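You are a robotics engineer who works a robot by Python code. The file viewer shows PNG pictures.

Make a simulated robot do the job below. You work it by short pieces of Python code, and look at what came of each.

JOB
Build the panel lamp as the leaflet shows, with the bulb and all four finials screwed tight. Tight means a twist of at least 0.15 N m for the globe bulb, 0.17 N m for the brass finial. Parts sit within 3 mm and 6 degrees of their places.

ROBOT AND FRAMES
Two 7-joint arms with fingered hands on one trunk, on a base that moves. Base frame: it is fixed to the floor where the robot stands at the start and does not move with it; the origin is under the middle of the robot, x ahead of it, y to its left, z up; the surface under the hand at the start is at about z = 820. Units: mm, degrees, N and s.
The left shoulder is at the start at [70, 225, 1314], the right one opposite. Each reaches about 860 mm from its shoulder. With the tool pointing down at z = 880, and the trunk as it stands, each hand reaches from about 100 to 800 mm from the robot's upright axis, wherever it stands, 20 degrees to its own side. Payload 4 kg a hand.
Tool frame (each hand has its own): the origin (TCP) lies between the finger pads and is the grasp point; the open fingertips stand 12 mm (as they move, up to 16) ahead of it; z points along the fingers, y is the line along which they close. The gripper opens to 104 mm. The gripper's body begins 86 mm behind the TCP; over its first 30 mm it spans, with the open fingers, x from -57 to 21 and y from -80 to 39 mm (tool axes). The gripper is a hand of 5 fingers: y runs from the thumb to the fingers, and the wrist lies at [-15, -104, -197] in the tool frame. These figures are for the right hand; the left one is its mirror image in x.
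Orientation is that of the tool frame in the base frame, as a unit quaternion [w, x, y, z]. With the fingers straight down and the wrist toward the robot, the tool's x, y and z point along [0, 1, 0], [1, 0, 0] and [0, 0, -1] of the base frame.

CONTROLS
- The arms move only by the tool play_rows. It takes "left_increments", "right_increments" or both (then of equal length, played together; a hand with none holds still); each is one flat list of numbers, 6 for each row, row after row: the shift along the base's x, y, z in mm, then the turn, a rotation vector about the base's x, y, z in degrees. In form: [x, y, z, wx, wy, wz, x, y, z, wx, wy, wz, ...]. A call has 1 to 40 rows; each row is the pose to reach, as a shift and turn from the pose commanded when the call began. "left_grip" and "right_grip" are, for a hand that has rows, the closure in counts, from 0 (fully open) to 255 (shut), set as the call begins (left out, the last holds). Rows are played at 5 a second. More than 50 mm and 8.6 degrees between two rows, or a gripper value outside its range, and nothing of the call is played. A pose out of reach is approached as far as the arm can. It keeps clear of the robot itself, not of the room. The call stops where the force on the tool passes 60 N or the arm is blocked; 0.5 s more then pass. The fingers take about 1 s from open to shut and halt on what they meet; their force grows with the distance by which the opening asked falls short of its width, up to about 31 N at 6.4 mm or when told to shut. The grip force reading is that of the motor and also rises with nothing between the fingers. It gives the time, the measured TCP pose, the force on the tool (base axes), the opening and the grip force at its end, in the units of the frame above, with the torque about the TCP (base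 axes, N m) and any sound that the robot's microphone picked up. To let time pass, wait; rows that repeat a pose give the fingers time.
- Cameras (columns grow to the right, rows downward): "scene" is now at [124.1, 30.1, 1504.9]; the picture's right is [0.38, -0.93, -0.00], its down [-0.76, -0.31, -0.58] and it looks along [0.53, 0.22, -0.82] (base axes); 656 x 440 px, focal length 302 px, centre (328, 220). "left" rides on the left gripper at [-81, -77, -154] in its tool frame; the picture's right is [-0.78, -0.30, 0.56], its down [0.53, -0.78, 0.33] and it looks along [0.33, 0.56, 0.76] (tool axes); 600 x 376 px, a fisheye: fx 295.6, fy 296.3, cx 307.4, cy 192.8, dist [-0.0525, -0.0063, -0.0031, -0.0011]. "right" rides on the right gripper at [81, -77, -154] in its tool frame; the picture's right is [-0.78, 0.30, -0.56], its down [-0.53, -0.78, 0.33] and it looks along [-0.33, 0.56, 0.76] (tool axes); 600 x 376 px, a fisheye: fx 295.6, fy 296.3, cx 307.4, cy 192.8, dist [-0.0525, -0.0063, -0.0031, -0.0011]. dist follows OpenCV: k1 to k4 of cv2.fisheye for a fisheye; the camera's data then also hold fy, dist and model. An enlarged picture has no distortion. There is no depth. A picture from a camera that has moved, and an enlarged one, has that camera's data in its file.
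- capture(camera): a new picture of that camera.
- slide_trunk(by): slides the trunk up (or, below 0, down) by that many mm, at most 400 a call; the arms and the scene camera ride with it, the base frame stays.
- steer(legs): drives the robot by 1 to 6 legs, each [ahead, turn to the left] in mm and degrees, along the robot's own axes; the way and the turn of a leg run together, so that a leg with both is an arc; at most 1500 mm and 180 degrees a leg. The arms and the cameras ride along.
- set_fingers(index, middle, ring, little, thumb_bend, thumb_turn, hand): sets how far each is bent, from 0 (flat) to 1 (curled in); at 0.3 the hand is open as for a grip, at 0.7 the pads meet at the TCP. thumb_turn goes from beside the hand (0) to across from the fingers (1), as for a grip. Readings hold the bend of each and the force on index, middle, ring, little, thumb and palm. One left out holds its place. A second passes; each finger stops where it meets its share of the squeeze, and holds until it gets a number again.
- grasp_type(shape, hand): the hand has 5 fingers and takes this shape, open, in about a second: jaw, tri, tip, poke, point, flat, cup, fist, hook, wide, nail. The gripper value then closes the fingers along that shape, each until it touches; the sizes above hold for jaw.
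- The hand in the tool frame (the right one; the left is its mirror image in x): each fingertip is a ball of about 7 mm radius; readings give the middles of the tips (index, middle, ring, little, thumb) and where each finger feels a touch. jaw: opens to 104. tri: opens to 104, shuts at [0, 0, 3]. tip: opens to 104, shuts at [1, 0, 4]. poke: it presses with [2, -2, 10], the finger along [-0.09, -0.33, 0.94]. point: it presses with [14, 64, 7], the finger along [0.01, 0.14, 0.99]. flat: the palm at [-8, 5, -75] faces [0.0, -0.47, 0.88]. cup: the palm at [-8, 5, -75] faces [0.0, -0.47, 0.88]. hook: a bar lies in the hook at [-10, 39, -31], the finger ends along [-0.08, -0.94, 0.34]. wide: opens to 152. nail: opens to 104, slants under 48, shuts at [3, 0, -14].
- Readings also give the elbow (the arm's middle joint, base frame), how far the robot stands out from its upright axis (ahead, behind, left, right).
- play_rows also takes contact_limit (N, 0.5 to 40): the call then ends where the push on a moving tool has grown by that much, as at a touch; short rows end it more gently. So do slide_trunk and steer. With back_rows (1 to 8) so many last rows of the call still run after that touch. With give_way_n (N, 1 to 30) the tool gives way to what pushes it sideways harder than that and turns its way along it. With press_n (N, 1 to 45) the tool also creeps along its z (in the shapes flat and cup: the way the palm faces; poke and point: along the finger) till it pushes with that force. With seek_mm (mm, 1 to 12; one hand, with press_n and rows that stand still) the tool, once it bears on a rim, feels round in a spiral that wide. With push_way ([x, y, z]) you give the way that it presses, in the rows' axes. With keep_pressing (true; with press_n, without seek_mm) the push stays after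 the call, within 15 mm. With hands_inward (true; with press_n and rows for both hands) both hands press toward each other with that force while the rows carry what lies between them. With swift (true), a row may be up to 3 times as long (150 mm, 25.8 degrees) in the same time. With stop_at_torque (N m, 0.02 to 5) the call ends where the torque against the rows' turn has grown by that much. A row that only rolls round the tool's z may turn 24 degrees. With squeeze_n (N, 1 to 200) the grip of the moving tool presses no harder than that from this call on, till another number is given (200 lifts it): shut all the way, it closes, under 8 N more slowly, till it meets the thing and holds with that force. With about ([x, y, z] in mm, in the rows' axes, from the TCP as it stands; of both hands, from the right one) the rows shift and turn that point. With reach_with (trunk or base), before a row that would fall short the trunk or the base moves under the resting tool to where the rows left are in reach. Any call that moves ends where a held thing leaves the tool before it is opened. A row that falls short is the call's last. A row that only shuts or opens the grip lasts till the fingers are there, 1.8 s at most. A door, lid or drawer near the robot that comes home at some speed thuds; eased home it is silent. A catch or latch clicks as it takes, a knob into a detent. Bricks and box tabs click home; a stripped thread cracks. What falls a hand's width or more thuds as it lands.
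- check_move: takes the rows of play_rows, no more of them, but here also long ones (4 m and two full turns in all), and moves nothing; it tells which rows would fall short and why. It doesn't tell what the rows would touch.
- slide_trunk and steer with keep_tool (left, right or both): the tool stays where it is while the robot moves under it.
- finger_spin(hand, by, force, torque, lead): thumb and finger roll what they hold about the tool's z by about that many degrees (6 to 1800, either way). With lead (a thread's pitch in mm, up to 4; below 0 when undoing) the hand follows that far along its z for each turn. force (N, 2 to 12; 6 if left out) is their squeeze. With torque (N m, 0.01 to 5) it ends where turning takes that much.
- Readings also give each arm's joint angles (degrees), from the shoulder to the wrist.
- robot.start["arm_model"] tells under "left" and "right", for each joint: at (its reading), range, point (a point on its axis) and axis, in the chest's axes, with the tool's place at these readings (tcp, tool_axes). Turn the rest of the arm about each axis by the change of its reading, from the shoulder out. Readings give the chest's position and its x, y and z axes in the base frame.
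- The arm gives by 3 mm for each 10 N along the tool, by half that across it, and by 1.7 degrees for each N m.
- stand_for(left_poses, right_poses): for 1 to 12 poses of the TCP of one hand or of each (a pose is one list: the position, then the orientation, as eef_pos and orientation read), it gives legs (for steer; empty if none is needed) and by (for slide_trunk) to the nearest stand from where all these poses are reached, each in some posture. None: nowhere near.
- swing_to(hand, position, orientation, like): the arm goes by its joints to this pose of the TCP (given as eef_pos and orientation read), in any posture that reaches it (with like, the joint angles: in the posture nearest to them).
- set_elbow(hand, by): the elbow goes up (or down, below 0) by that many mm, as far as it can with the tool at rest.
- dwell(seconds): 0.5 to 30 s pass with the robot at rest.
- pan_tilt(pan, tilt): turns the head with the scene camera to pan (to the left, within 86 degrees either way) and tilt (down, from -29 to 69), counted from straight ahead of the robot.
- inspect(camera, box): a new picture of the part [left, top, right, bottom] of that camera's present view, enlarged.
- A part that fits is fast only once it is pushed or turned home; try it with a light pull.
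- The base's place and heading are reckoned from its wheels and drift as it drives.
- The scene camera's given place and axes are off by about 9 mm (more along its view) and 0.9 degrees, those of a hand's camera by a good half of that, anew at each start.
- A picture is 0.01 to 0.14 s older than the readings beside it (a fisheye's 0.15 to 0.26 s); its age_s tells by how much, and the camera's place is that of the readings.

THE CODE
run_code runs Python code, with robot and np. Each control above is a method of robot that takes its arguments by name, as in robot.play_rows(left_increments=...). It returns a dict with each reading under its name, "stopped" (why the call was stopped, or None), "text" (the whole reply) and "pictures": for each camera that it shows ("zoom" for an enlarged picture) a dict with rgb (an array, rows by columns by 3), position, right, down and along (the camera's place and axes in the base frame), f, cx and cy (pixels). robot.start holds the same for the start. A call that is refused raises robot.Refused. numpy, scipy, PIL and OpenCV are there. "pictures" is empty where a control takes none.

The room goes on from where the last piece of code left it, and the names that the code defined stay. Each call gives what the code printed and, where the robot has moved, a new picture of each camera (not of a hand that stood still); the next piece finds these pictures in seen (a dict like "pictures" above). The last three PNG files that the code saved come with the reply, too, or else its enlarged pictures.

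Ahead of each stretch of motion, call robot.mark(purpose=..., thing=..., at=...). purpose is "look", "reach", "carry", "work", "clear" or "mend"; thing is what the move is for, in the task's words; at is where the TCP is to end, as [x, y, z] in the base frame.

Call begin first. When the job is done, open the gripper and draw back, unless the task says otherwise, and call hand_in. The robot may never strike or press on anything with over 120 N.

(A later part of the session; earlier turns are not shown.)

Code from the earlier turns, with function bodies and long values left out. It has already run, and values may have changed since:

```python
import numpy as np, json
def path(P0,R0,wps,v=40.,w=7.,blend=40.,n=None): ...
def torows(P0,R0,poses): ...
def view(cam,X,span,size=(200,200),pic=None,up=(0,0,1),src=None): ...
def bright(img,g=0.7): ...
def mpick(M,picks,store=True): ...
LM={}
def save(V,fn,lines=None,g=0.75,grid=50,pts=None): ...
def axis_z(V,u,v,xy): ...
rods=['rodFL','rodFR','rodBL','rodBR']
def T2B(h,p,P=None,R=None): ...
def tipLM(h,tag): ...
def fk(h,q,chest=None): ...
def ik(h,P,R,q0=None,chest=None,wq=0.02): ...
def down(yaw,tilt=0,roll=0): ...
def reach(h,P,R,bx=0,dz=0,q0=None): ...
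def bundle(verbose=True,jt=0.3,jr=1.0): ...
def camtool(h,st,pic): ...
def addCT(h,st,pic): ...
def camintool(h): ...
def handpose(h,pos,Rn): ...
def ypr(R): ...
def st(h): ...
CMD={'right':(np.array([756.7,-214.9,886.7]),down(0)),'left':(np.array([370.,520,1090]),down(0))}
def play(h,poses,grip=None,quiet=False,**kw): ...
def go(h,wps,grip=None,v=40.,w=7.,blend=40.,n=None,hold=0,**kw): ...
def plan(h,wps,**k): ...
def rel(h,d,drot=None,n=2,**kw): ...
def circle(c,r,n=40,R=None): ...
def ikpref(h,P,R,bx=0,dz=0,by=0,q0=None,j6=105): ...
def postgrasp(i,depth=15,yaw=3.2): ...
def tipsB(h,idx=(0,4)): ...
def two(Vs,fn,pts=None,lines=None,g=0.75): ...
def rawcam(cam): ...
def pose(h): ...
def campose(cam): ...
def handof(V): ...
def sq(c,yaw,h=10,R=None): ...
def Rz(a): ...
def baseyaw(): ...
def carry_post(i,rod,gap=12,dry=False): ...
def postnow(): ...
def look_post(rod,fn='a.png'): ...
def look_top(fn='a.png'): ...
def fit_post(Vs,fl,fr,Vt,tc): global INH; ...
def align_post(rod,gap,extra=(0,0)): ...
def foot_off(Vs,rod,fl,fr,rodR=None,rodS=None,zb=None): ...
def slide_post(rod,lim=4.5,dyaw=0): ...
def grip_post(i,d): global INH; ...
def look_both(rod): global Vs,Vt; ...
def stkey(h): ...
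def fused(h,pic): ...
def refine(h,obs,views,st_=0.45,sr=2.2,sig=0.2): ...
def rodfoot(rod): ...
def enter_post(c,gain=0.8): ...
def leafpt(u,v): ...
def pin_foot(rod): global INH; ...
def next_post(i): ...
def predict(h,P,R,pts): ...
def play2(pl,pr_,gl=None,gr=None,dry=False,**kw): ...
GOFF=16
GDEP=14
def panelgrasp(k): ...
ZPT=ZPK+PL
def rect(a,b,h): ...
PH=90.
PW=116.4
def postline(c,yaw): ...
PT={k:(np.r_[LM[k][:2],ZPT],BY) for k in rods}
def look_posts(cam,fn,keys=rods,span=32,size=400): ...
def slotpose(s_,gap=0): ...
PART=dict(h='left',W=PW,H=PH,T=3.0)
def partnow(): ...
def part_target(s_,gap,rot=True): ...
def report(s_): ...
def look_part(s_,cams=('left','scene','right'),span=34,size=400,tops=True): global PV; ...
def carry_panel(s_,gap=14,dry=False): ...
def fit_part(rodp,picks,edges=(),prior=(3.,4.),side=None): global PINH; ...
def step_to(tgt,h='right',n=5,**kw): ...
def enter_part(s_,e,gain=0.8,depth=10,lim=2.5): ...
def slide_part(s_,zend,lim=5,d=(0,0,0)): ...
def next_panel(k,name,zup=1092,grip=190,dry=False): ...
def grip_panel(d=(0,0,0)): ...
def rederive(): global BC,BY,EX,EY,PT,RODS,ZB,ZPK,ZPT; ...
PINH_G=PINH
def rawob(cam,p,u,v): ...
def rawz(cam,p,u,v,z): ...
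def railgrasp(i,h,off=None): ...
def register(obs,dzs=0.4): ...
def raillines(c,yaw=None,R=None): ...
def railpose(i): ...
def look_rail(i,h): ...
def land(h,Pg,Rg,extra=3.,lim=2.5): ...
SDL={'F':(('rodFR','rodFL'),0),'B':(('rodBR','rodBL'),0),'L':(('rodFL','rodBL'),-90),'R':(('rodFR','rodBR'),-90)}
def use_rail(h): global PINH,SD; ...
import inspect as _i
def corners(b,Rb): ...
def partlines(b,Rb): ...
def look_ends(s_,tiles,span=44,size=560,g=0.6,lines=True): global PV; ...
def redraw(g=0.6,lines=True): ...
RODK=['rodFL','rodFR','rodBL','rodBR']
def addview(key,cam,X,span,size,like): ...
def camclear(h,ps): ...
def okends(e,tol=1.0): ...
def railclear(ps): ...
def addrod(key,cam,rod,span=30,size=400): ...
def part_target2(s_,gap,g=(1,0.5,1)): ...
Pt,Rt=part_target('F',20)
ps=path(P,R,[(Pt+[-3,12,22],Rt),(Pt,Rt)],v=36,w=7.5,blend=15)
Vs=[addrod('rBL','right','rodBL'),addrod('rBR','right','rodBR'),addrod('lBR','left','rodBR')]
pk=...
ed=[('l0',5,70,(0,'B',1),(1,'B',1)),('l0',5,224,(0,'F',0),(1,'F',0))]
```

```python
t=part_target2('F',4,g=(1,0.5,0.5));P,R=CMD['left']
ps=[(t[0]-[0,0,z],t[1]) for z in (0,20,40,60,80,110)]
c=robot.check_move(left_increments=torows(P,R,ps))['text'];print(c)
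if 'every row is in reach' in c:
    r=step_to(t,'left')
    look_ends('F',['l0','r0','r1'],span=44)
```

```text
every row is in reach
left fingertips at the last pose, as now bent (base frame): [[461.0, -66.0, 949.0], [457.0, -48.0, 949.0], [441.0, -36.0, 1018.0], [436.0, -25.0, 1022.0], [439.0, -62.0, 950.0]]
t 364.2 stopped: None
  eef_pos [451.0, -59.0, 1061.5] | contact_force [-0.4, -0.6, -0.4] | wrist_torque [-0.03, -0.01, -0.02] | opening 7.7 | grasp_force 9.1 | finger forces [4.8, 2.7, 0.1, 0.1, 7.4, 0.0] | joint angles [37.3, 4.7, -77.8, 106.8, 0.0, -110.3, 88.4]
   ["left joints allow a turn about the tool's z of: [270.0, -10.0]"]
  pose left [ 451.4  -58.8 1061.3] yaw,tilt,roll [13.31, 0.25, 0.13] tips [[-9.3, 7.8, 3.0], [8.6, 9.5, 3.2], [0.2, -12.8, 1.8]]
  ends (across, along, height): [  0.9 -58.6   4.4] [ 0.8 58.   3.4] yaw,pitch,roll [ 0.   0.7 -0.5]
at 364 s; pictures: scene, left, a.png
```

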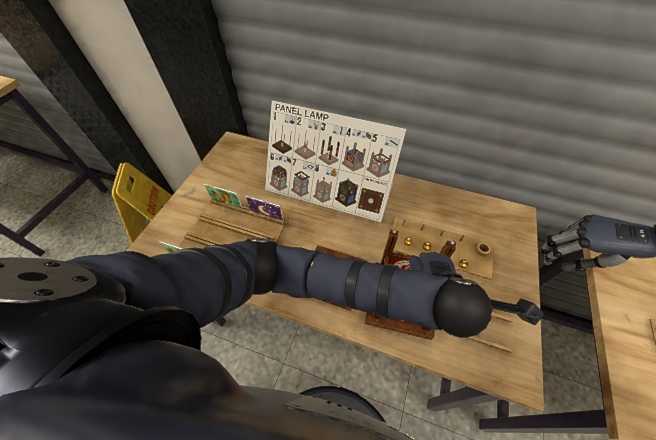

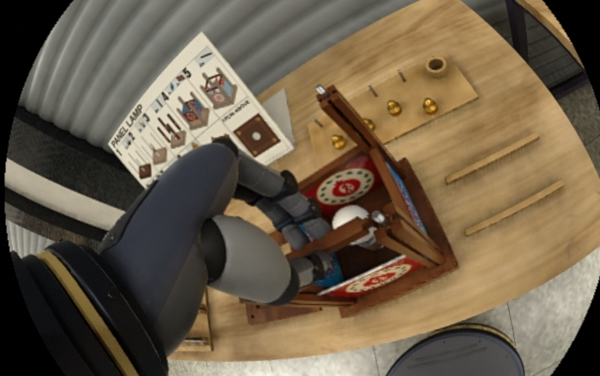

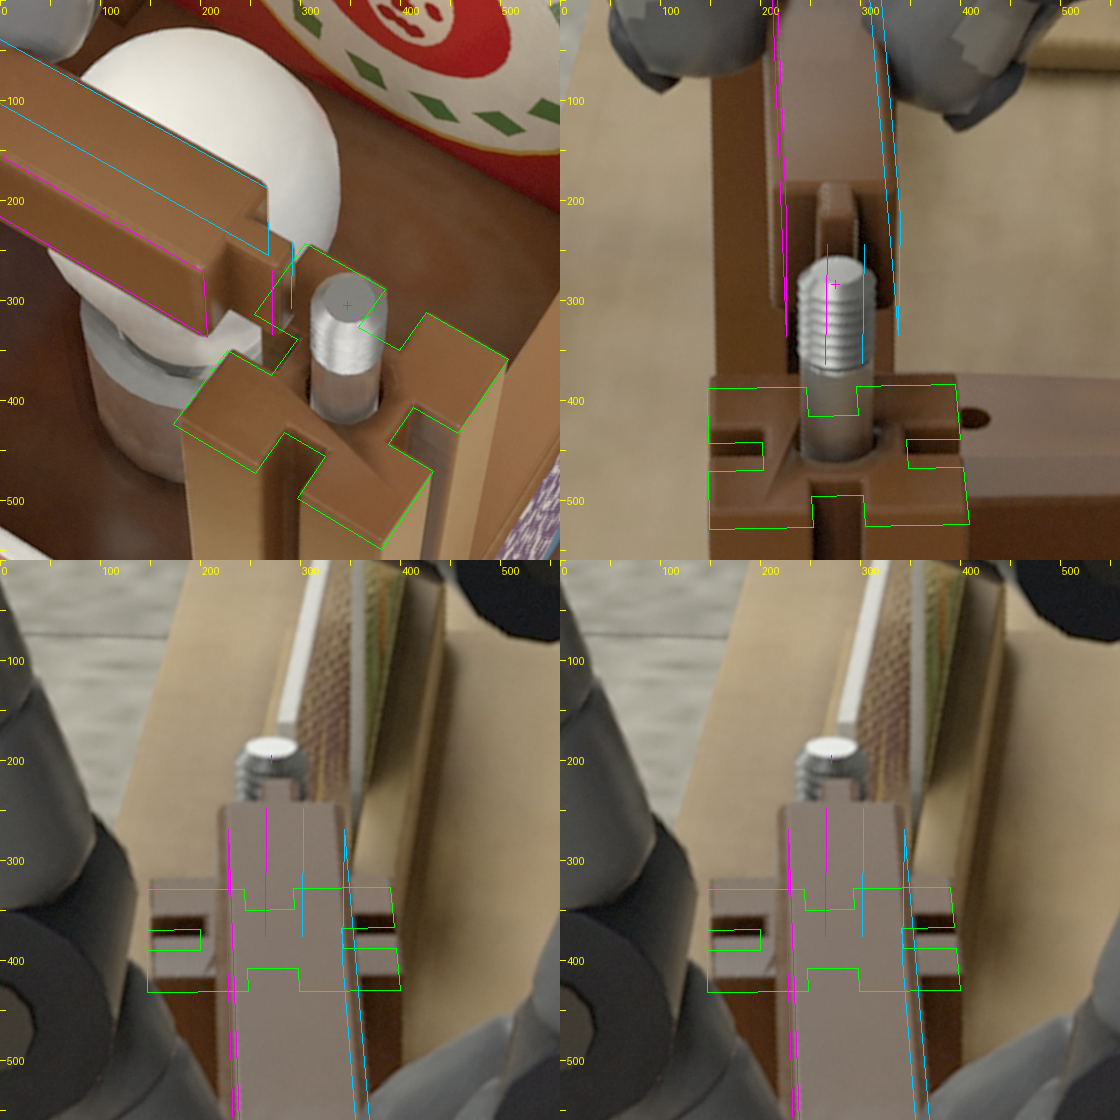

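```python
pk=[('l0',268,184,(0,'B',1)),('l0',202,270,(0,'F',1)),('l0',205,338,(0,'F',0)),('l0',294,241,(0,'b',1)),
 ('r0',213,182,(0,'F',1)),('r0',335,181,(0,'B',1)),('r0',213,306,(0,'F',0)),
 ('r1',220,243,(1,'F',1)),('r1',342,242,(1,'B',1)),('r1',262,221,(1,'f',1)),('r1',295,221,(1,'b',1))]
ed=[('l0',5,39,(0,'B',1),(1,'B',1)),('l0',5,225,(0,'F',0),(1,'F',0))]
e=fit_part({'l0':(349,300),'r0':(277,271),'r1':(272,187)},pk,ed,side='F')
if okends(e):
    r=enter_part('F',e,gain=0.7,depth=12)
    look_ends('F',['l0','r0','r1'],span=60,size=450)
```

```text
refine left [-0.3 -0.1 -0.2  0.1  0.  -0.2] cost 0.2
refine right [-0.1 -0.6 -0.7 -0.2 -0.6 -0.2] cost 1.1
moved [-0.5 -0.7  2.  -0.5  0.3 -0.3] res [0.06, 0.05, 0.19, 0.17, 0.15, 0.68, 0.21, 0.17, 0.33, 0.14, 0.19, 0.09, 0.48]
  ends (across, along, height): [ -0.4 -59.3   6.6] [ 0.1 57.3  4.8] yaw,pitch,roll [-0.3  1.1 -0.9]
corr [-0.   0.7  0. ] 0.19
t 366.3 stopped: None
  eef_pos [451.7, -58.7, 1045.2] | contact_force [-0.9, 0.1, -0.4] | wrist_torque [0.01, -0.02, -0.05] | opening 7.7 | grasp_force 8.8 | finger forces [4.9, 2.7, 0.1, 0.0, 7.6, 0.0] | joint angles [37.0, 5.3, -79.2, 105.0, -0.1, -107.9, 89.8]
   ["left joints allow a turn about the tool's z of: [270.0, -10.0]"]
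  pose left [ 451.8  -58.5 1045.5] yaw,tilt,roll [13.34, 0.28, 0.14] tips [[-9.3, 7.8, 3.0], [8.6, 9.5, 3.2], [0.2, -12.8, 1.8]]
  ends (across, along, height): [  0.4 -58.9  -8.9] [  0.9  57.7 -10.7] yaw,pitch,roll [-0.2  1.1 -0.9]
at 366 s; pictures: scene, left, a.png
```

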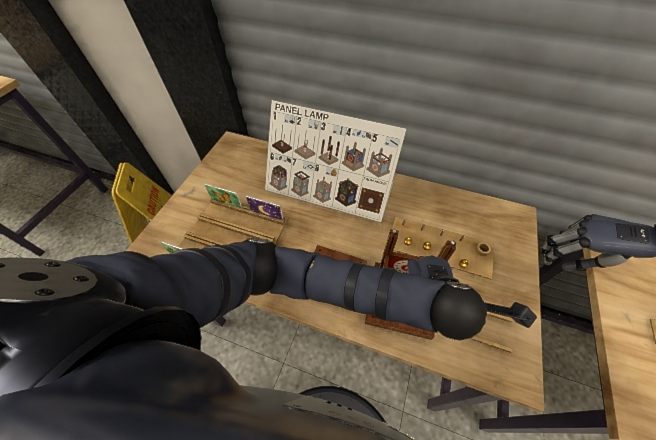

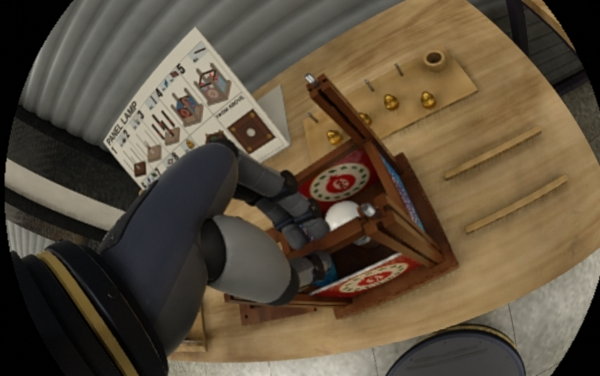

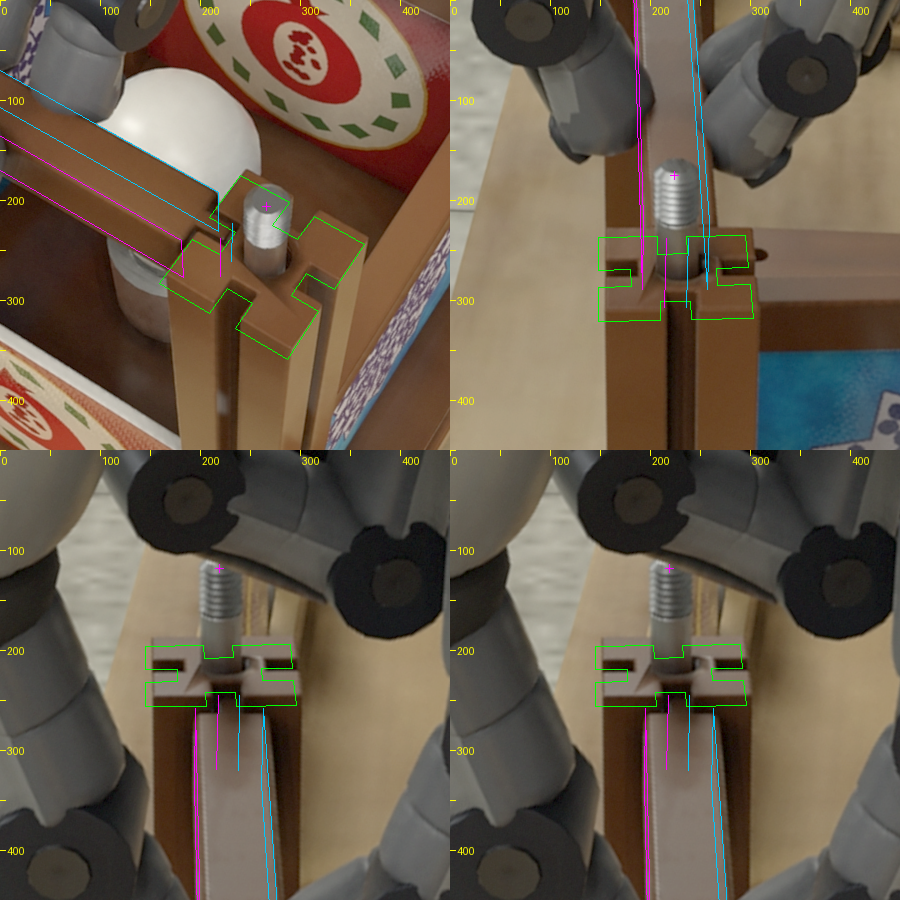

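```python
r=slide_part('F',941.4,lim=4)
```

```text
t 371.1 stopped: stopped in row 9 (left hand): the force on the tool changed by as much as was asked; the commanded pose now lies on the row's line, as far along as the tool got
  eef_pos [450.8, -59.8, 955.7] | contact_force [-0.4, -0.6, 1.6] | wrist_torque [-0.01, -0.04, 0.0] | opening 5.9 | grasp_force 8.7 | finger forces [4.9, 3.0, 0.1, 0.0, 8.0, 0.0] | joint angles [31.9, 5.8, -83.1, 92.8, -4.8, -94.5, 94.0]
   ["left joints allow a turn about the tool's z of: [100.0, -30.0]", "stopped in row 9 (left hand): the force on the tool changed by as much as was asked; the commanded pose now lies on the row's line, as far along as the tool got"]
  pose left [450.9 -58.7 956.1] yaw,tilt,roll [13.31, 0.23, 0.12] tips [[-9.3, 7.8, 3.0], [8.6, 9.5, 3.2], [0.4, -11.7, 2.9]]
bottom z 945.2 wanted 941.4
  ends (across, along, height): [ -0.6 -59.  -98.3] [  -0.1   57.6 -100.2] yaw,pitch,roll [-0.3  1.1 -0.9]
at 371 s; pictures: scene, left, a.png
```

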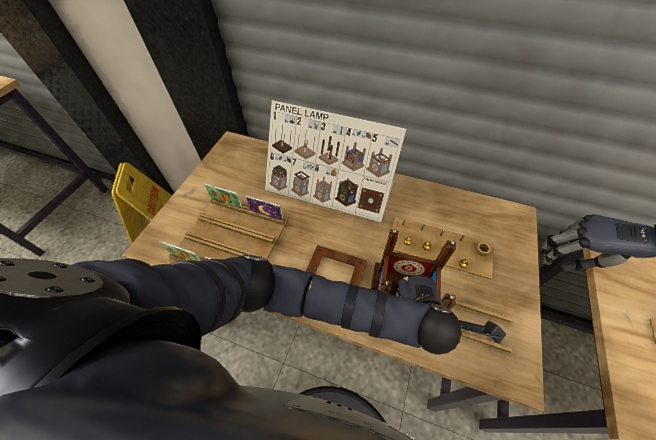

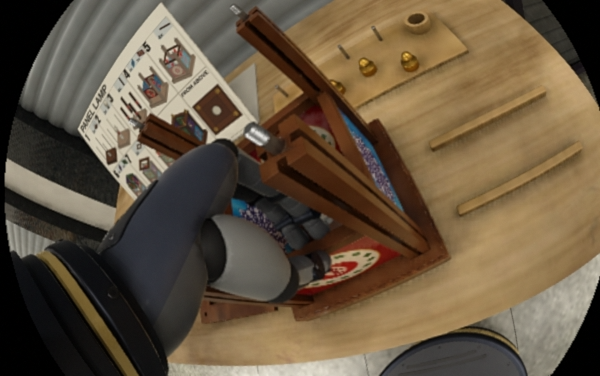

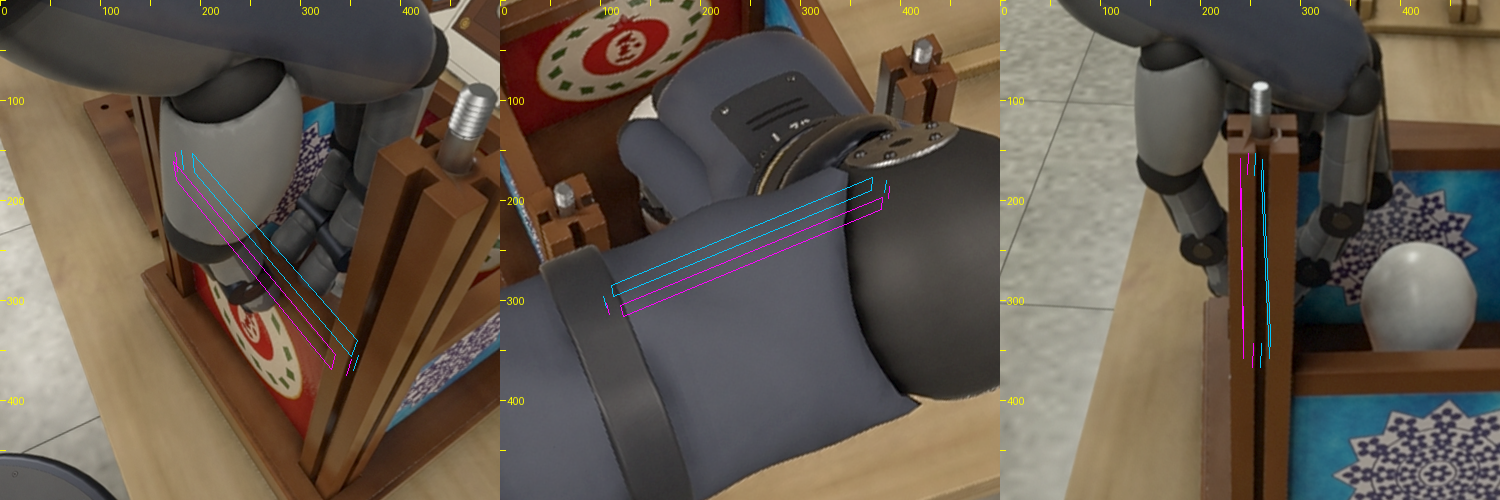

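```python
PART.clear();PART.update(h='left',W=PW,H=PH,T=2.9,name='green upper panel',drop=91);SD=SDL;PINH=PINH_G
print(PINH_G[0],PINH_G[1].as_euler('ZYX',degrees=True),GOFF,GDEP)
for k in ('g0','p0','g3','p3'):
    Pg,Rg=panelgrasp(k);print(k,Pg,ypr(Rg),ikpref('left',Pg,Rg,47,128))
Vs=[view('scene',(LM[k+'L']+LM[k+'R'])/2-[0,0,30],170,(450,450)) for k in ('g0','p0','g3','p3')]
two(Vs,'a.png',lines=[rect(LM[k+'L'],LM[k+'R'],PH) for k in ('g0','p0','g3','p3')])
next_panel('g0','green upper panel',dry=True)
```

```text
[14.8 -2.8 79.3] [ 93.7  -2.3 179. ] 16 14
g0 [377.2 568.5 906.5] [3.46, -0.0, 0.0] (array([-27. ,  76. , -25.4,  81.1,  34.6,   0.9,  45.6]), 0.0, array([  92.7,  543.1, 1355.3]))
p0 [385.5 418.2 906.5] [3.28, -0.0, 0.0] (array([-32.4,  32.2,  11.6, 103.8,  33.5, -38.5,   1.6]), 0.0, array([ -15. ,  404.3, 1197.6]))
g3 [601.8 580.4 906.5] [3.15, -0.0, 0.0] (array([ 28.9,  36.6,   2.5,  32.4,  59.2, -41.4, -46.1]), 0.0, array([ 262.1,  422.2, 1220.1]))
p3 [610.3 430.9 906.5] [3.26, -0.0, 0.0] (array([ 15.4,  36.1, -15.6,  66.2,  38.5, -40.3,   1.5]), 0.0, array([ 206.8,  415.3, 1187.2]))
28 every row is in reach
every row is in reach
left fingertips at the last pose, as now bent (base frame): [[386.0, 560.0, 903.0], [385.0, 578.0, 903.0], [371.0, 593.0, 972.0], [368.0, 605.0, 976.0], [365.0, 568.0, 903.0]]
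at 371 s; pictures: scene, a.png
```

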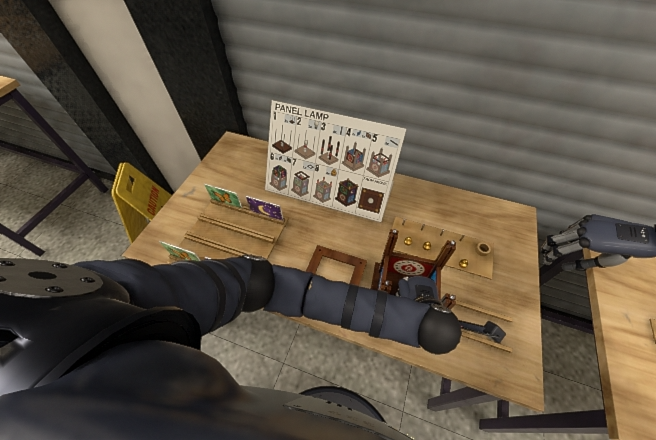

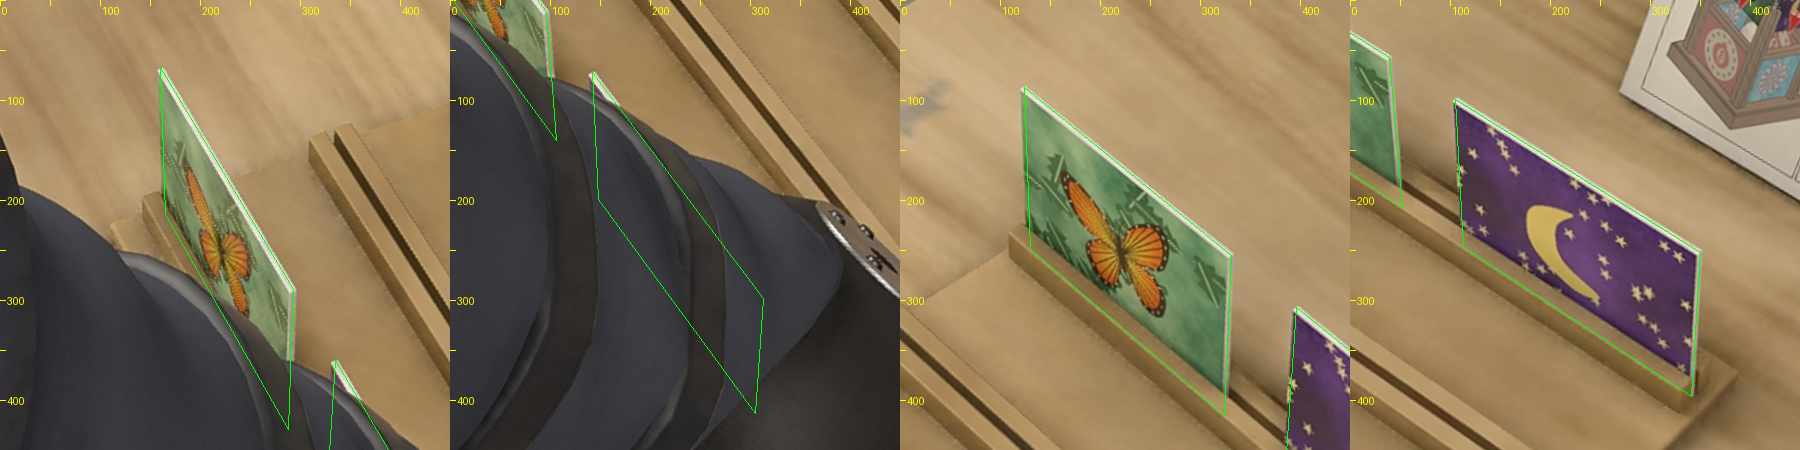

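```python
def hoverpose(s_,gap):
    tb,tR=slotpose(s_,gap);R=tR*PINH[1].inv();return tb-R.apply(PINH[0]),R
P,R=CMD['left']
for s_ in 'FBLR':
    for gap in (30,14):
        Pt,Rt=hoverpose(s_,gap)
        ps=[(np.r_[P[:2],1100],R),(Pt,Rt)]
        c=robot.check_move(left_increments=torows(P,R,ps))['text'];print(s_,gap,Pt,ypr(Rt),c.split('\nleft fingertips')[0][:400]); print('   ',ikpref('left',Pt,Rt,47,128))
print([ (j['range']) for j in robot.start['arm_model']['left']['joints']] if 'joints' in robot.start['arm_model']['left'] else robot.start['arm_model']['left'])
```

```text
F 30 [ 449.3  -57.9 1153.6] [12.99, 2.34, 0.83] every row is in reach
    (array([  83.4,    1.7, -102.9,  114.2,   47.4, -105.4,  125.2]), 0.0, array([ 444.5,  215.2, 1399.6]))
F 14 [ 449.3  -57.9 1137.6] [12.99, 2.34, 0.83] every row is in reach
    (array([  80.4,    1.9, -103.6,  113.3,   44.2, -105.4,  124.5]), 0.0, array([ 441.9,  216.3, 1382.7]))
B 30 [ 577.8  -36.9 1153.6] [12.99, 2.34, 0.83] every row is in reach
    (array([  56.7,    6.2,  -70.3,   96.9,   16.5, -105.5,   80.7]), 0.0, array([ 396.5,  241.8, 1266.6]))
B 14 [ 577.8  -36.9 1137.6] [12.99, 2.34, 0.83] every row is in reach
    (array([  35. ,   -5.7,  -47.9,   96. ,  -12.7, -104.3,   55.3]), 0.0, array([ 315.3,  177.4, 1182. ]))
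L 30 [ 484.3   29.3 1153.6] [-77.01, 2.34, 0.83] every row is in reach
    (array([ 30. ,  20.2, -33. , 115.4,  57. , -89.5, -23.3]), 0.0, array([ 288.1,  328.8, 1179.1]))
L 14 [ 484.3   29.3 1137.6] [-77.01, 2.34, 0.83] every row is in reach
    (array([ 28.6,  21. , -34. , 114.5,  56.3, -87. , -24.7]), 0.0, array([ 280.9,  332.8, 1176.1]))
R 30 [ 505.3  -99.1 1153.6] [-77.01, 2.34, 0.83] every row is in reach
    (array([ 38. ,   3.1, -43.9, 100.3,  45.9, -85.8, -18.2]), 0.0, array([ 331.6,  229. , 1190.8]))
R 14 [ 505.3  -99.1 1137.6] [-77.01, 2.34, 0.83] every row is in reach
    (array([ 36.9,   3.8, -44.9,  99.4,  45.5, -83.5, -19.1]), 0.0, array([ 326.2,  232.9, 1186.4]))
{'at': [36.69, 10.99, -23.25, 119.18, 10.92, -114.13, 28.2], 'range': [[-66.0, 170.0], [-23.0, 147.0], [-147.0, 147.0], [2.0, 144.0], [-164.0, 164.0], [-115.0, 115.0], [-172.0, 172.0]], 'point': [[69.8, 155.0, 0.1], [69.8, 225.0, 0.1], [127.9, 243.9, -77.8], [279.0, 280.2, -249.9], [336.2, 236.9, -178.5], [419.7, 146.0, -7.6], [452.8, 146.0, -51.5]], 'axis': [[0.0, -1.0, 0.0], [0.8018, 0.0, 0.5976], [-0.5867, -0.1906, 0.7871], [-0.2119, -0.902, -0.3763], [-0.3964, 0.4312, -0.8105], [-0.3772, -0.8814, -0.2845], [-0.6018, -0.0002, 0.7986]], 'slides': [False, False, False, False, False, False, False], 'tcp': [524.2, 131.1, -204.9], 'tool_axes': [[-0.0002, 1.0, 0.0001], [1.0, 0.0002, 0.0], [0.0, 0.0001, -1.0]]}
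at 371 s; pictures: scene
```

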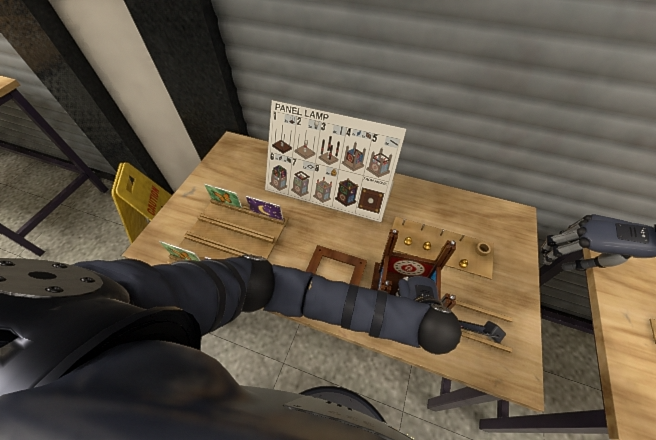

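```python
r=next_panel('g0','green upper panel',zup=1095)
```

```text
28 every row is in reach
t 378.8 stopped: None
  eef_pos [377.7, 569.1, 906.0] | contact_force [-0.1, 0.1, -0.3] | wrist_torque [-0.01, 0.01, -0.01] | opening 24.9 | grasp_force 0.0 | finger forces [0.0, 0.1, 0.1, 0.0, 0.0, 0.1] | joint angles [-25.6, 76.3, -27.7, 80.7, 66.9, 1.7, 14.1]
   ["left joints allow a turn about the tool's z of: [0.0, 0.0]"]
  pose left [377.7 569.1 906.2] yaw,tilt,roll [3.83, 0.2, 0.06] tips [[-9.3, 20.5, 4.4], [8.6, 20.0, 3.4], [-0.1, -22.2, 3.8]]
off [ 0.5  0.6 -0.3]
at 379 s; pictures: scene, left, a.png
```

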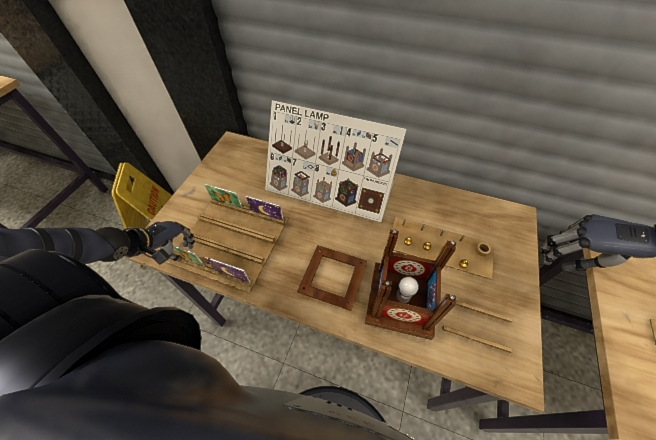

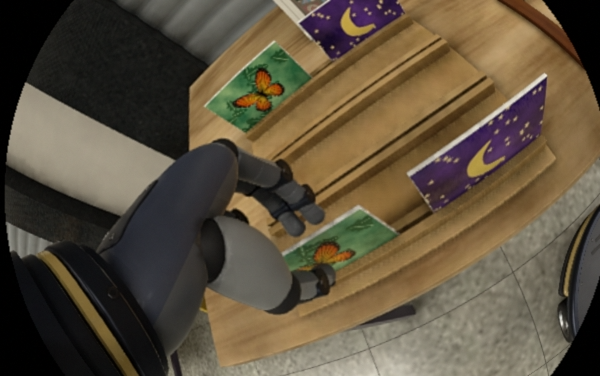

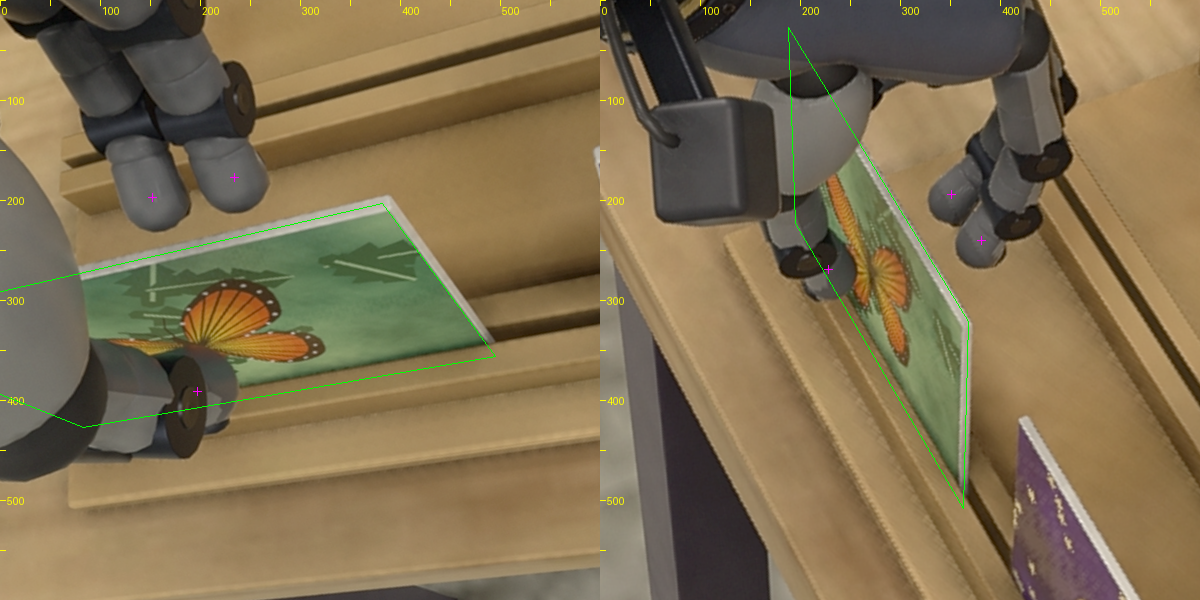

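```python
ok=grip_panel();print(ok)
if ok:
    r=carry_panel('F',14,dry=True)
```

```text
t 380.3 stopped: None
  eef_pos [377.5, 569.2, 906.0] | contact_force [0.8, 0.5, 1.0] | wrist_torque [0.03, -0.04, 0.05] | opening 0.1 | grasp_force 12.4 | finger forces [7.0, 4.7, 0.1, 0.1, 11.4, 0.1] | joint angles [-25.8, 76.2, -27.5, 80.8, 66.9, 1.6, 14.0]
   ["left joints allow a turn about the tool's z of: [0.0, 0.0]"]
  pose left [377.5 569.2 906.2] yaw,tilt,roll [3.85, 0.21, 0.06] tips [[-10.7, 3.6, 4.4], [9.1, 4.9, 4.0], [0.4, -8.7, 2.8]]
True
22 left hand would fall short: row 12, 13, 14, 15, 16, 17, 18 (row 12: joint 4 at its end (1 is at the shoulder); short by 34.0 mm and 1.0 degrees; another posture of the arm reaches the last pose; with reach_with the robot looks for a place from which the rows are in reach)
at 380 s; pictures: scene, left
```

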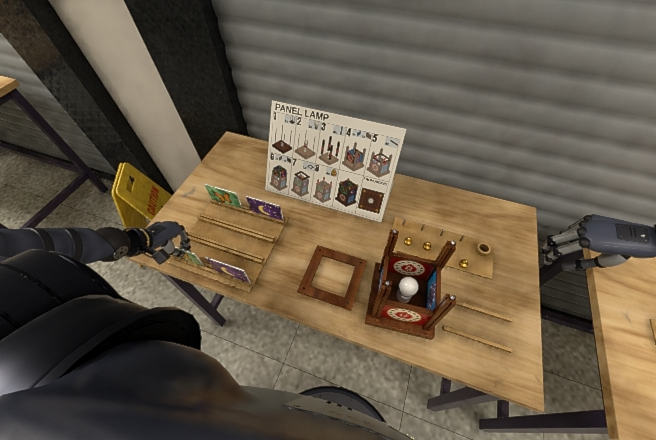

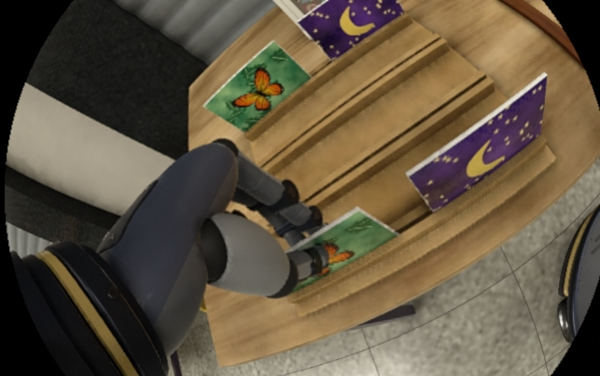

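```python
def carry2(s_,gap=14,mids=None,dry=False,zx=32):
    Pc,Rc=CMD['left'];Pt,Rt=part_target(s_,gap);zt=Pt[2]-gap+zx
    y0=ypr(Rc)[0];y1=ypr(Rt)[0]
    m0=np.array(mids[0][:2],float)
    wp=[(Pc+[0,0,45],Rc),(np.r_[Pc[:2]*0.85+m0*0.15,Pc[2]+125],Rz((y1-y0)*0.05)*Rc)]
    wp+=[(np.array([m[0],m[1],zt+m[2]]),Rz((y1-y0)*m[3]+(m[4] if len(m)>4 else 0))*Rc) for m in mids]+[(np.r_[Pt[:2],zt-4],Rt),(Pt,Rt)]
    ps=path(Pc,Rc,wp,v=38,w=7.5,blend=22);Pm,Rm=pose('left');ok=True
    for P,R in ps[:-2]:
        b=P+(Pm-Pc)+R.apply(PINH[0]);Rb=R*PINH[1]
        for k in rods:
            q=Rb.inv().apply(LM[k]-b);dd=np.hypot(q[0],max(0,abs(q[1])-PW/2))
            if dd<25 and q[2]>-8: print('LOW',k,q);ok=False
    c=robot.check_move(left_increments=torows(Pc,Rc,ps))['text'];print(len(ps),c.split('\n')[0])
    if dry: print(' | '.join(str(p.round(0).tolist())+' %d'%ypr(r_)[0] for p,r_ in ps))
    if dry or not ok or 'every row is in reach' not in c: return None
    robot.mark(purpose='carry',thing=PART['name'],at=(Pt-[0,0,gap+PART['drop']]).tolist())
    return play('left',ps)
carry2('F',14,[(505,290,-45,0.4),(505,100,2,0.8)],dry=True)
```

```text
23 every row is in reach
[377.0, 568.0, 918.0] 3 | [378.0, 566.0, 951.0] 3 | [385.0, 552.0, 983.0] 3 | [393.0, 535.0, 1015.0] 3 | [404.0, 511.0, 1036.0] 4 | [418.0, 479.0, 1047.0] 4 | [433.0, 447.0, 1058.0] 4 | [447.0, 415.0, 1069.0] 5 | [462.0, 383.0, 1080.0] 5 | [477.0, 352.0, 1090.0] 6 | [491.0, 320.0, 1101.0] 6 | [503.0, 287.0, 1111.0] 7 | [505.0, 252.0, 1120.0] 7 | [505.0, 216.0, 1129.0] 8 | [505.0, 181.0, 1138.0] 9 | [505.0, 145.0, 1147.0] 9 | [504.0, 109.0, 1155.0] 10 | [496.0, 74.0, 1157.0] 11 | [484.0, 40.0, 1156.0] 11 | [472.0, 5.0, 1154.0] 11 | [459.0, -29.0, 1153.0] 12 | [450.0, -56.0, 1148.0] 12 | [449.0, -59.0, 1138.0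] 12
at 380 s; pictures: scene
```

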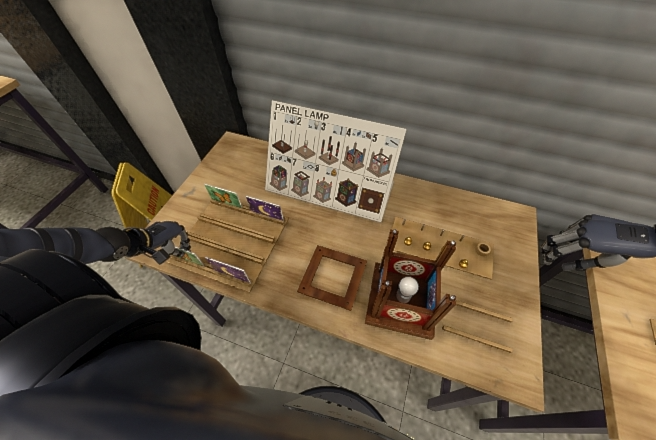

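```python
src=_i.getsource(carry2).replace("Pc[:2]*0.85+m0*0.15","Pc[:2]*0.93+m0*0.07");exec(src)
r=carry2('F',14,[(505,290,-45,0.4),(505,100,2,0.8)])
def look_ends(s_,tiles,span=44,size=560,g=0.6,lines=True):
    global PV
    b,Rb=partnow();c=corners(b,Rb);PV={};report(s_);Vs=[];pics={}
    for t in tiles:
        cam={'l':'left','r':'right','s':'scene'}[t[0]];e=int(t[1]);pics.setdefault(cam,campose(cam))
        rod=SD[s_][0][e]
        if PART['name']=='rail': aim=LM[rod]*0.4+0.6*(c[e,'F',0]+c[e,'B',1])/2
        elif len(t)>2: aim=(c[e,'f',1]+c[e,'b',1])/2
        else: aim=LM[rod]*0.5+0.5*(c[e,'f',0]+c[e,'b',0])/2;aim[2]=min(aim[2],ZPT+10)
        V=view(cam,aim,span,(size,size),pics[cam]);V['rod']=rod;PV[t]=V;Vs.append(V)
    redraw(g,lines)
if r: look_ends('F',['l0','r0','r1','l0t','r0t','l1'],span=40,size=500)
```

```text
23 every row is in reach
t 385.6 stopped: None
  eef_pos [449.3, -58.3, 1136.5] | contact_force [0.5, 0.4, -0.2] | wrist_torque [-0.01, 0.02, -0.01] | opening 0.1 | grasp_force 12.1 | finger forces [6.0, 5.5, 0.1, 0.0, 11.6, 0.1] | joint angles [68.0, 3.8, -94.1, 113.5, 32.5, -113.9, 113.7]
   ["left joints allow a turn about the tool's z of: [280.0, -50.0]"]
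  pose left [ 449.7  -58.2 1136.3] yaw,tilt,roll [13.03, 2.27, 0.91] tips [[-8.5, 5.0, 4.4], [9.7, 5.1, 3.9], [1.1, -7.7, 2.3]]
  ends (across, along, height): [  0.2 -58.5  12.6] [ 0.1 57.9 12.8] yaw,pitch,roll [0.  0.1 0.1]
at 386 s; pictures: scene, left, a.png
```

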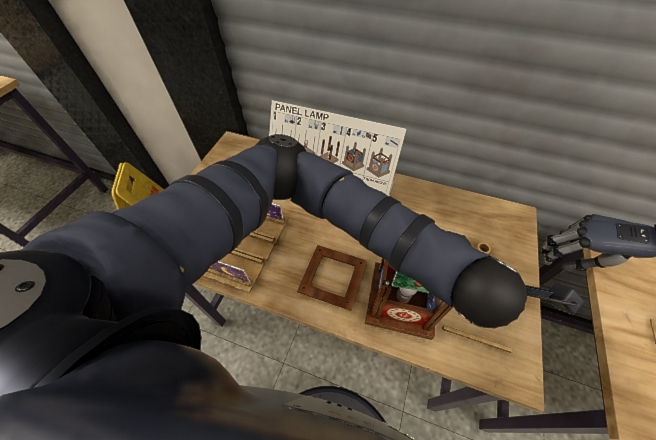

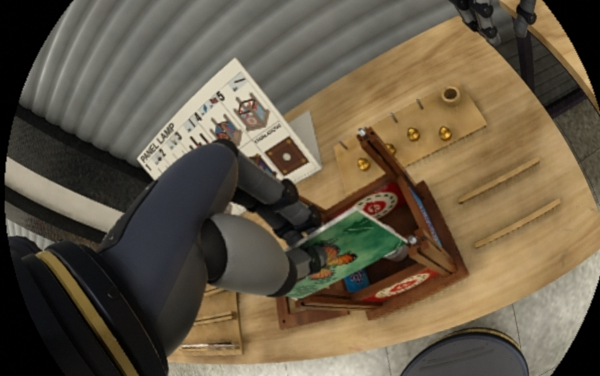

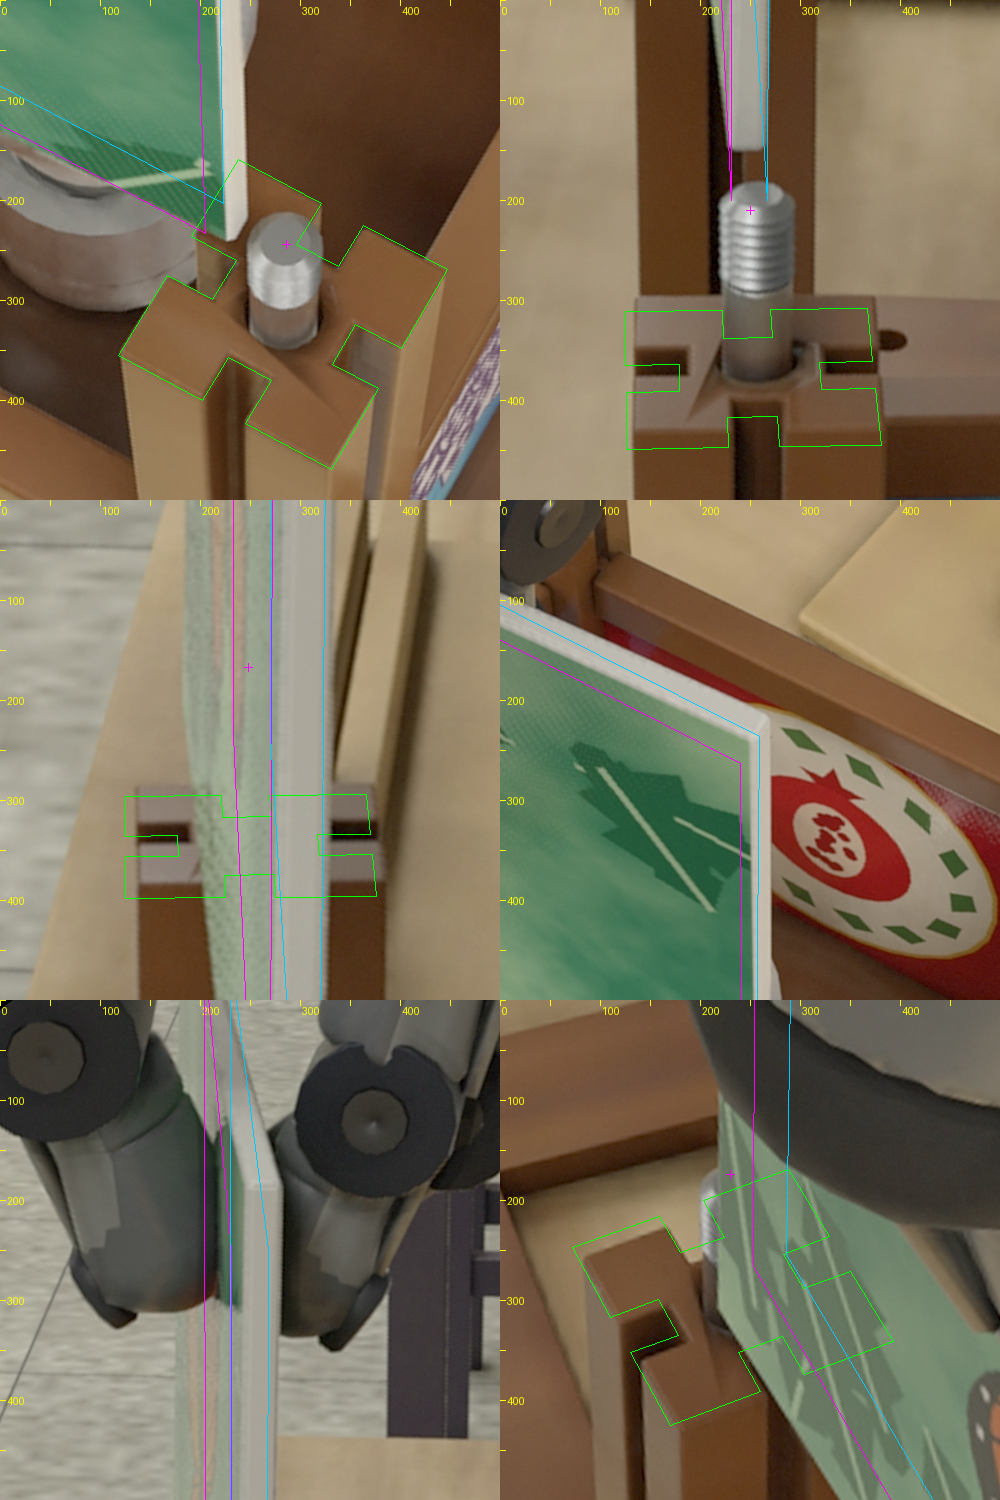

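```python
Vs=[addrod('rBL','right','rodBL'),addrod('rBR','right','rodBR'),addrod('lBR','left','rodBR')]
two(Vs,'b.png',lines=[postline(*PT[k]) for k in rods],pts=[LM[k] for k in RODK],g=0.65)
```

```text
at 386 s; pictures: b.png
```

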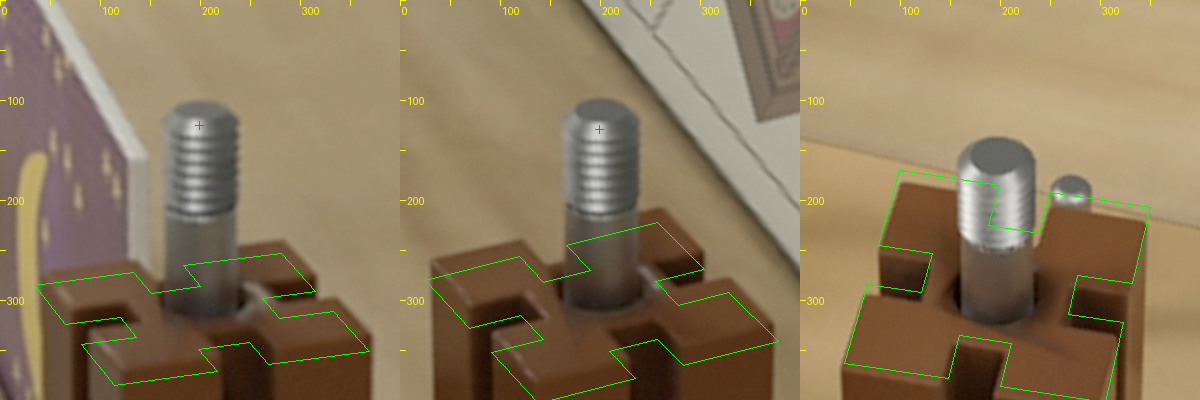

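```python
pk=[('l0',225,242,(0,'f',0)),('l0',248,217,(0,'b',0)),('r0',229,151,(0,'f',0)),('r0',266,151,(0,'b',0)),
 ('l0t',250,240,(0,'f',1)),('l0t',271,213,(0,'b',1)),('r0t',245,188,(0,'f',1)),('r0t',283,186,(0,'b',1)),('l1',218,308,(1,'f',0))]
ed=[('r1',184,150,(1,'f',0),(1,'f',1)),('r0t',182,30,(1,'f',0),(1,'f',1)),('l0t',5,92,(0,'b',1),(1,'b',1))]
e=fit_part({'l0':(285,242),'r0':(257,196),'rBL':(201,111),'rBR':(201,111),'lBR':(196,156)},pk,ed[:1]+ed[2:],side='F')
for k in ('rBL','rBR','lBR'): PV.pop(k)
redraw()
```

```text
refine left [-0.6 -0.4  1.2 -0.4 -2.6 -0.1] cost 3.2
refine right [-0.5 -1.  -1.   0.3  0.6 -0.8] cost 2.9
moved [-1.  -1.1  1.8 -1.5  0.8  1.7] res [0.43, 0.54, 0.69, 0.66, 0.31, 0.27, 0.35, 0.5, 0.22, 0.18, 0.15]
  ends (across, along, height): [ -0.9 -61.4  17. ] [-4.5 54.9 14.3] yaw,pitch,roll [ 1.8  0.9 -1.3]
at 386 s; pictures: a.png
```

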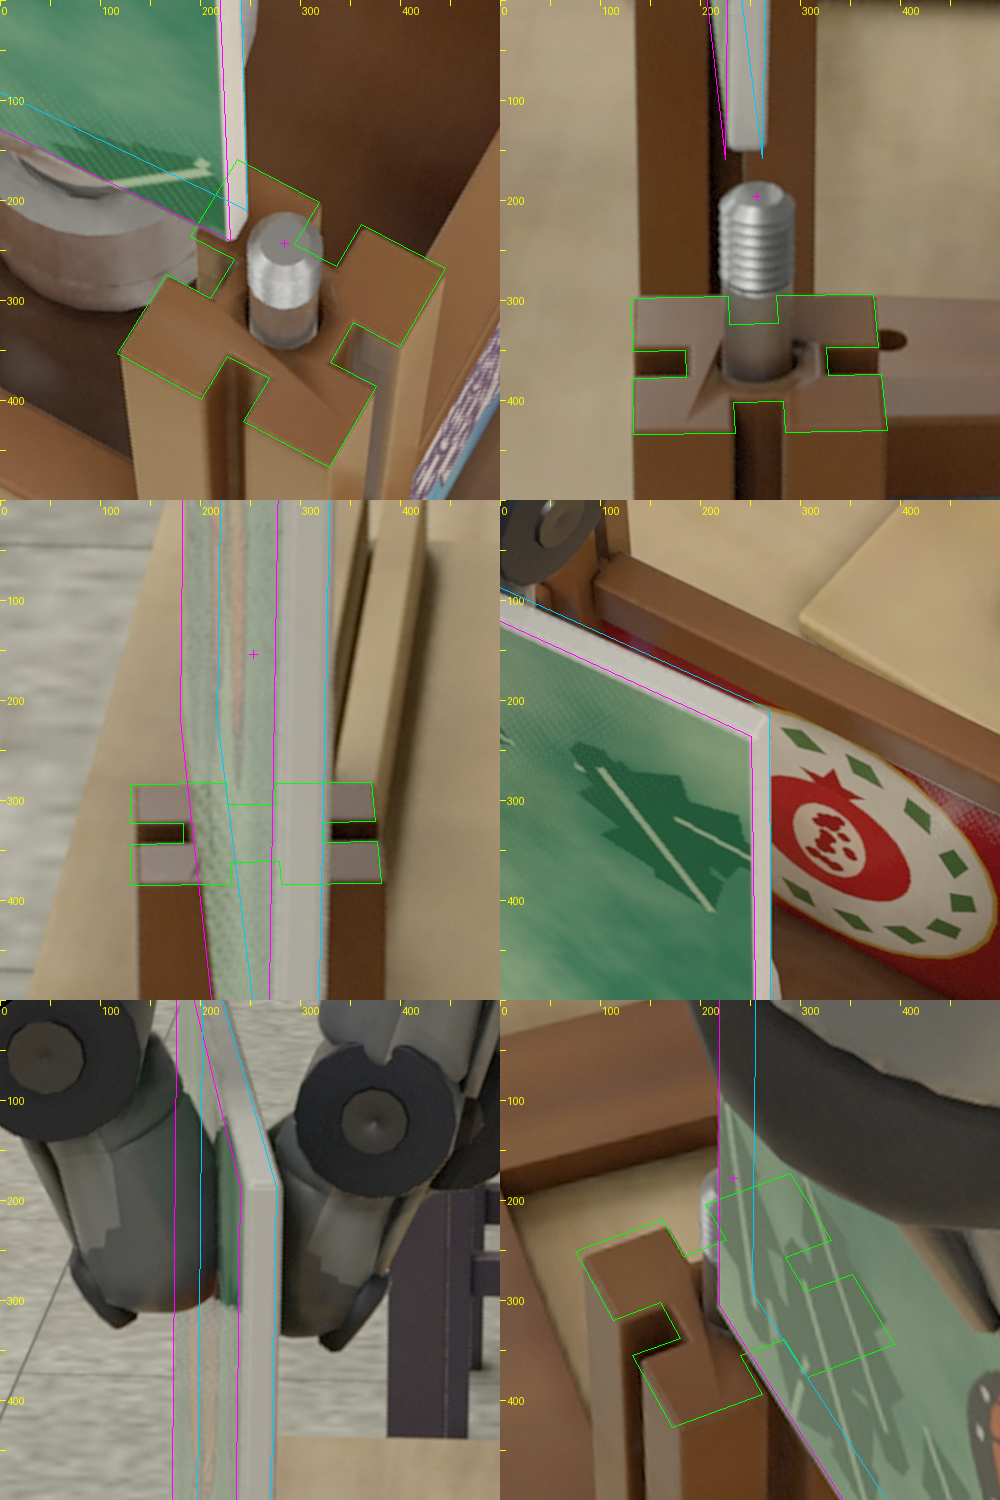

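```python
r=step_to(part_target2('F',5,g=(1,0.8,1)),'left')
look_ends('F',['l0','r0','r1','l1'],span=36,size=560)
```

```text
t 387.0 stopped: None
  eef_pos [449.4, -56.2, 1126.6] | contact_force [-0.2, -0.1, -0.3] | wrist_torque [0.03, 0.03, 0.0] | opening 0.1 | grasp_force 11.8 | finger forces [6.1, 5.6, 0.1, 0.1, 11.6, 0.0] | joint angles [71.2, 3.5, -98.7, 112.9, 34.7, -110.5, 115.5]
   ["left joints allow a turn about the tool's z of: [100.0, -60.0]"]
  pose left [ 450.1  -56.6 1125.9] yaw,tilt,roll [11.11, 2.93, 2.43] tips [[-8.5, 5.0, 4.4], [9.7, 5.1, 3.9], [1.1, -7.7, 2.3]]
  ends (across, along, height): [ -0.3 -57.4   4.1] [-0.2 59.   4.7] yaw,pitch,roll [-0.1  0.5  0.3]
at 387 s; pictures: scene, left, a.png
```

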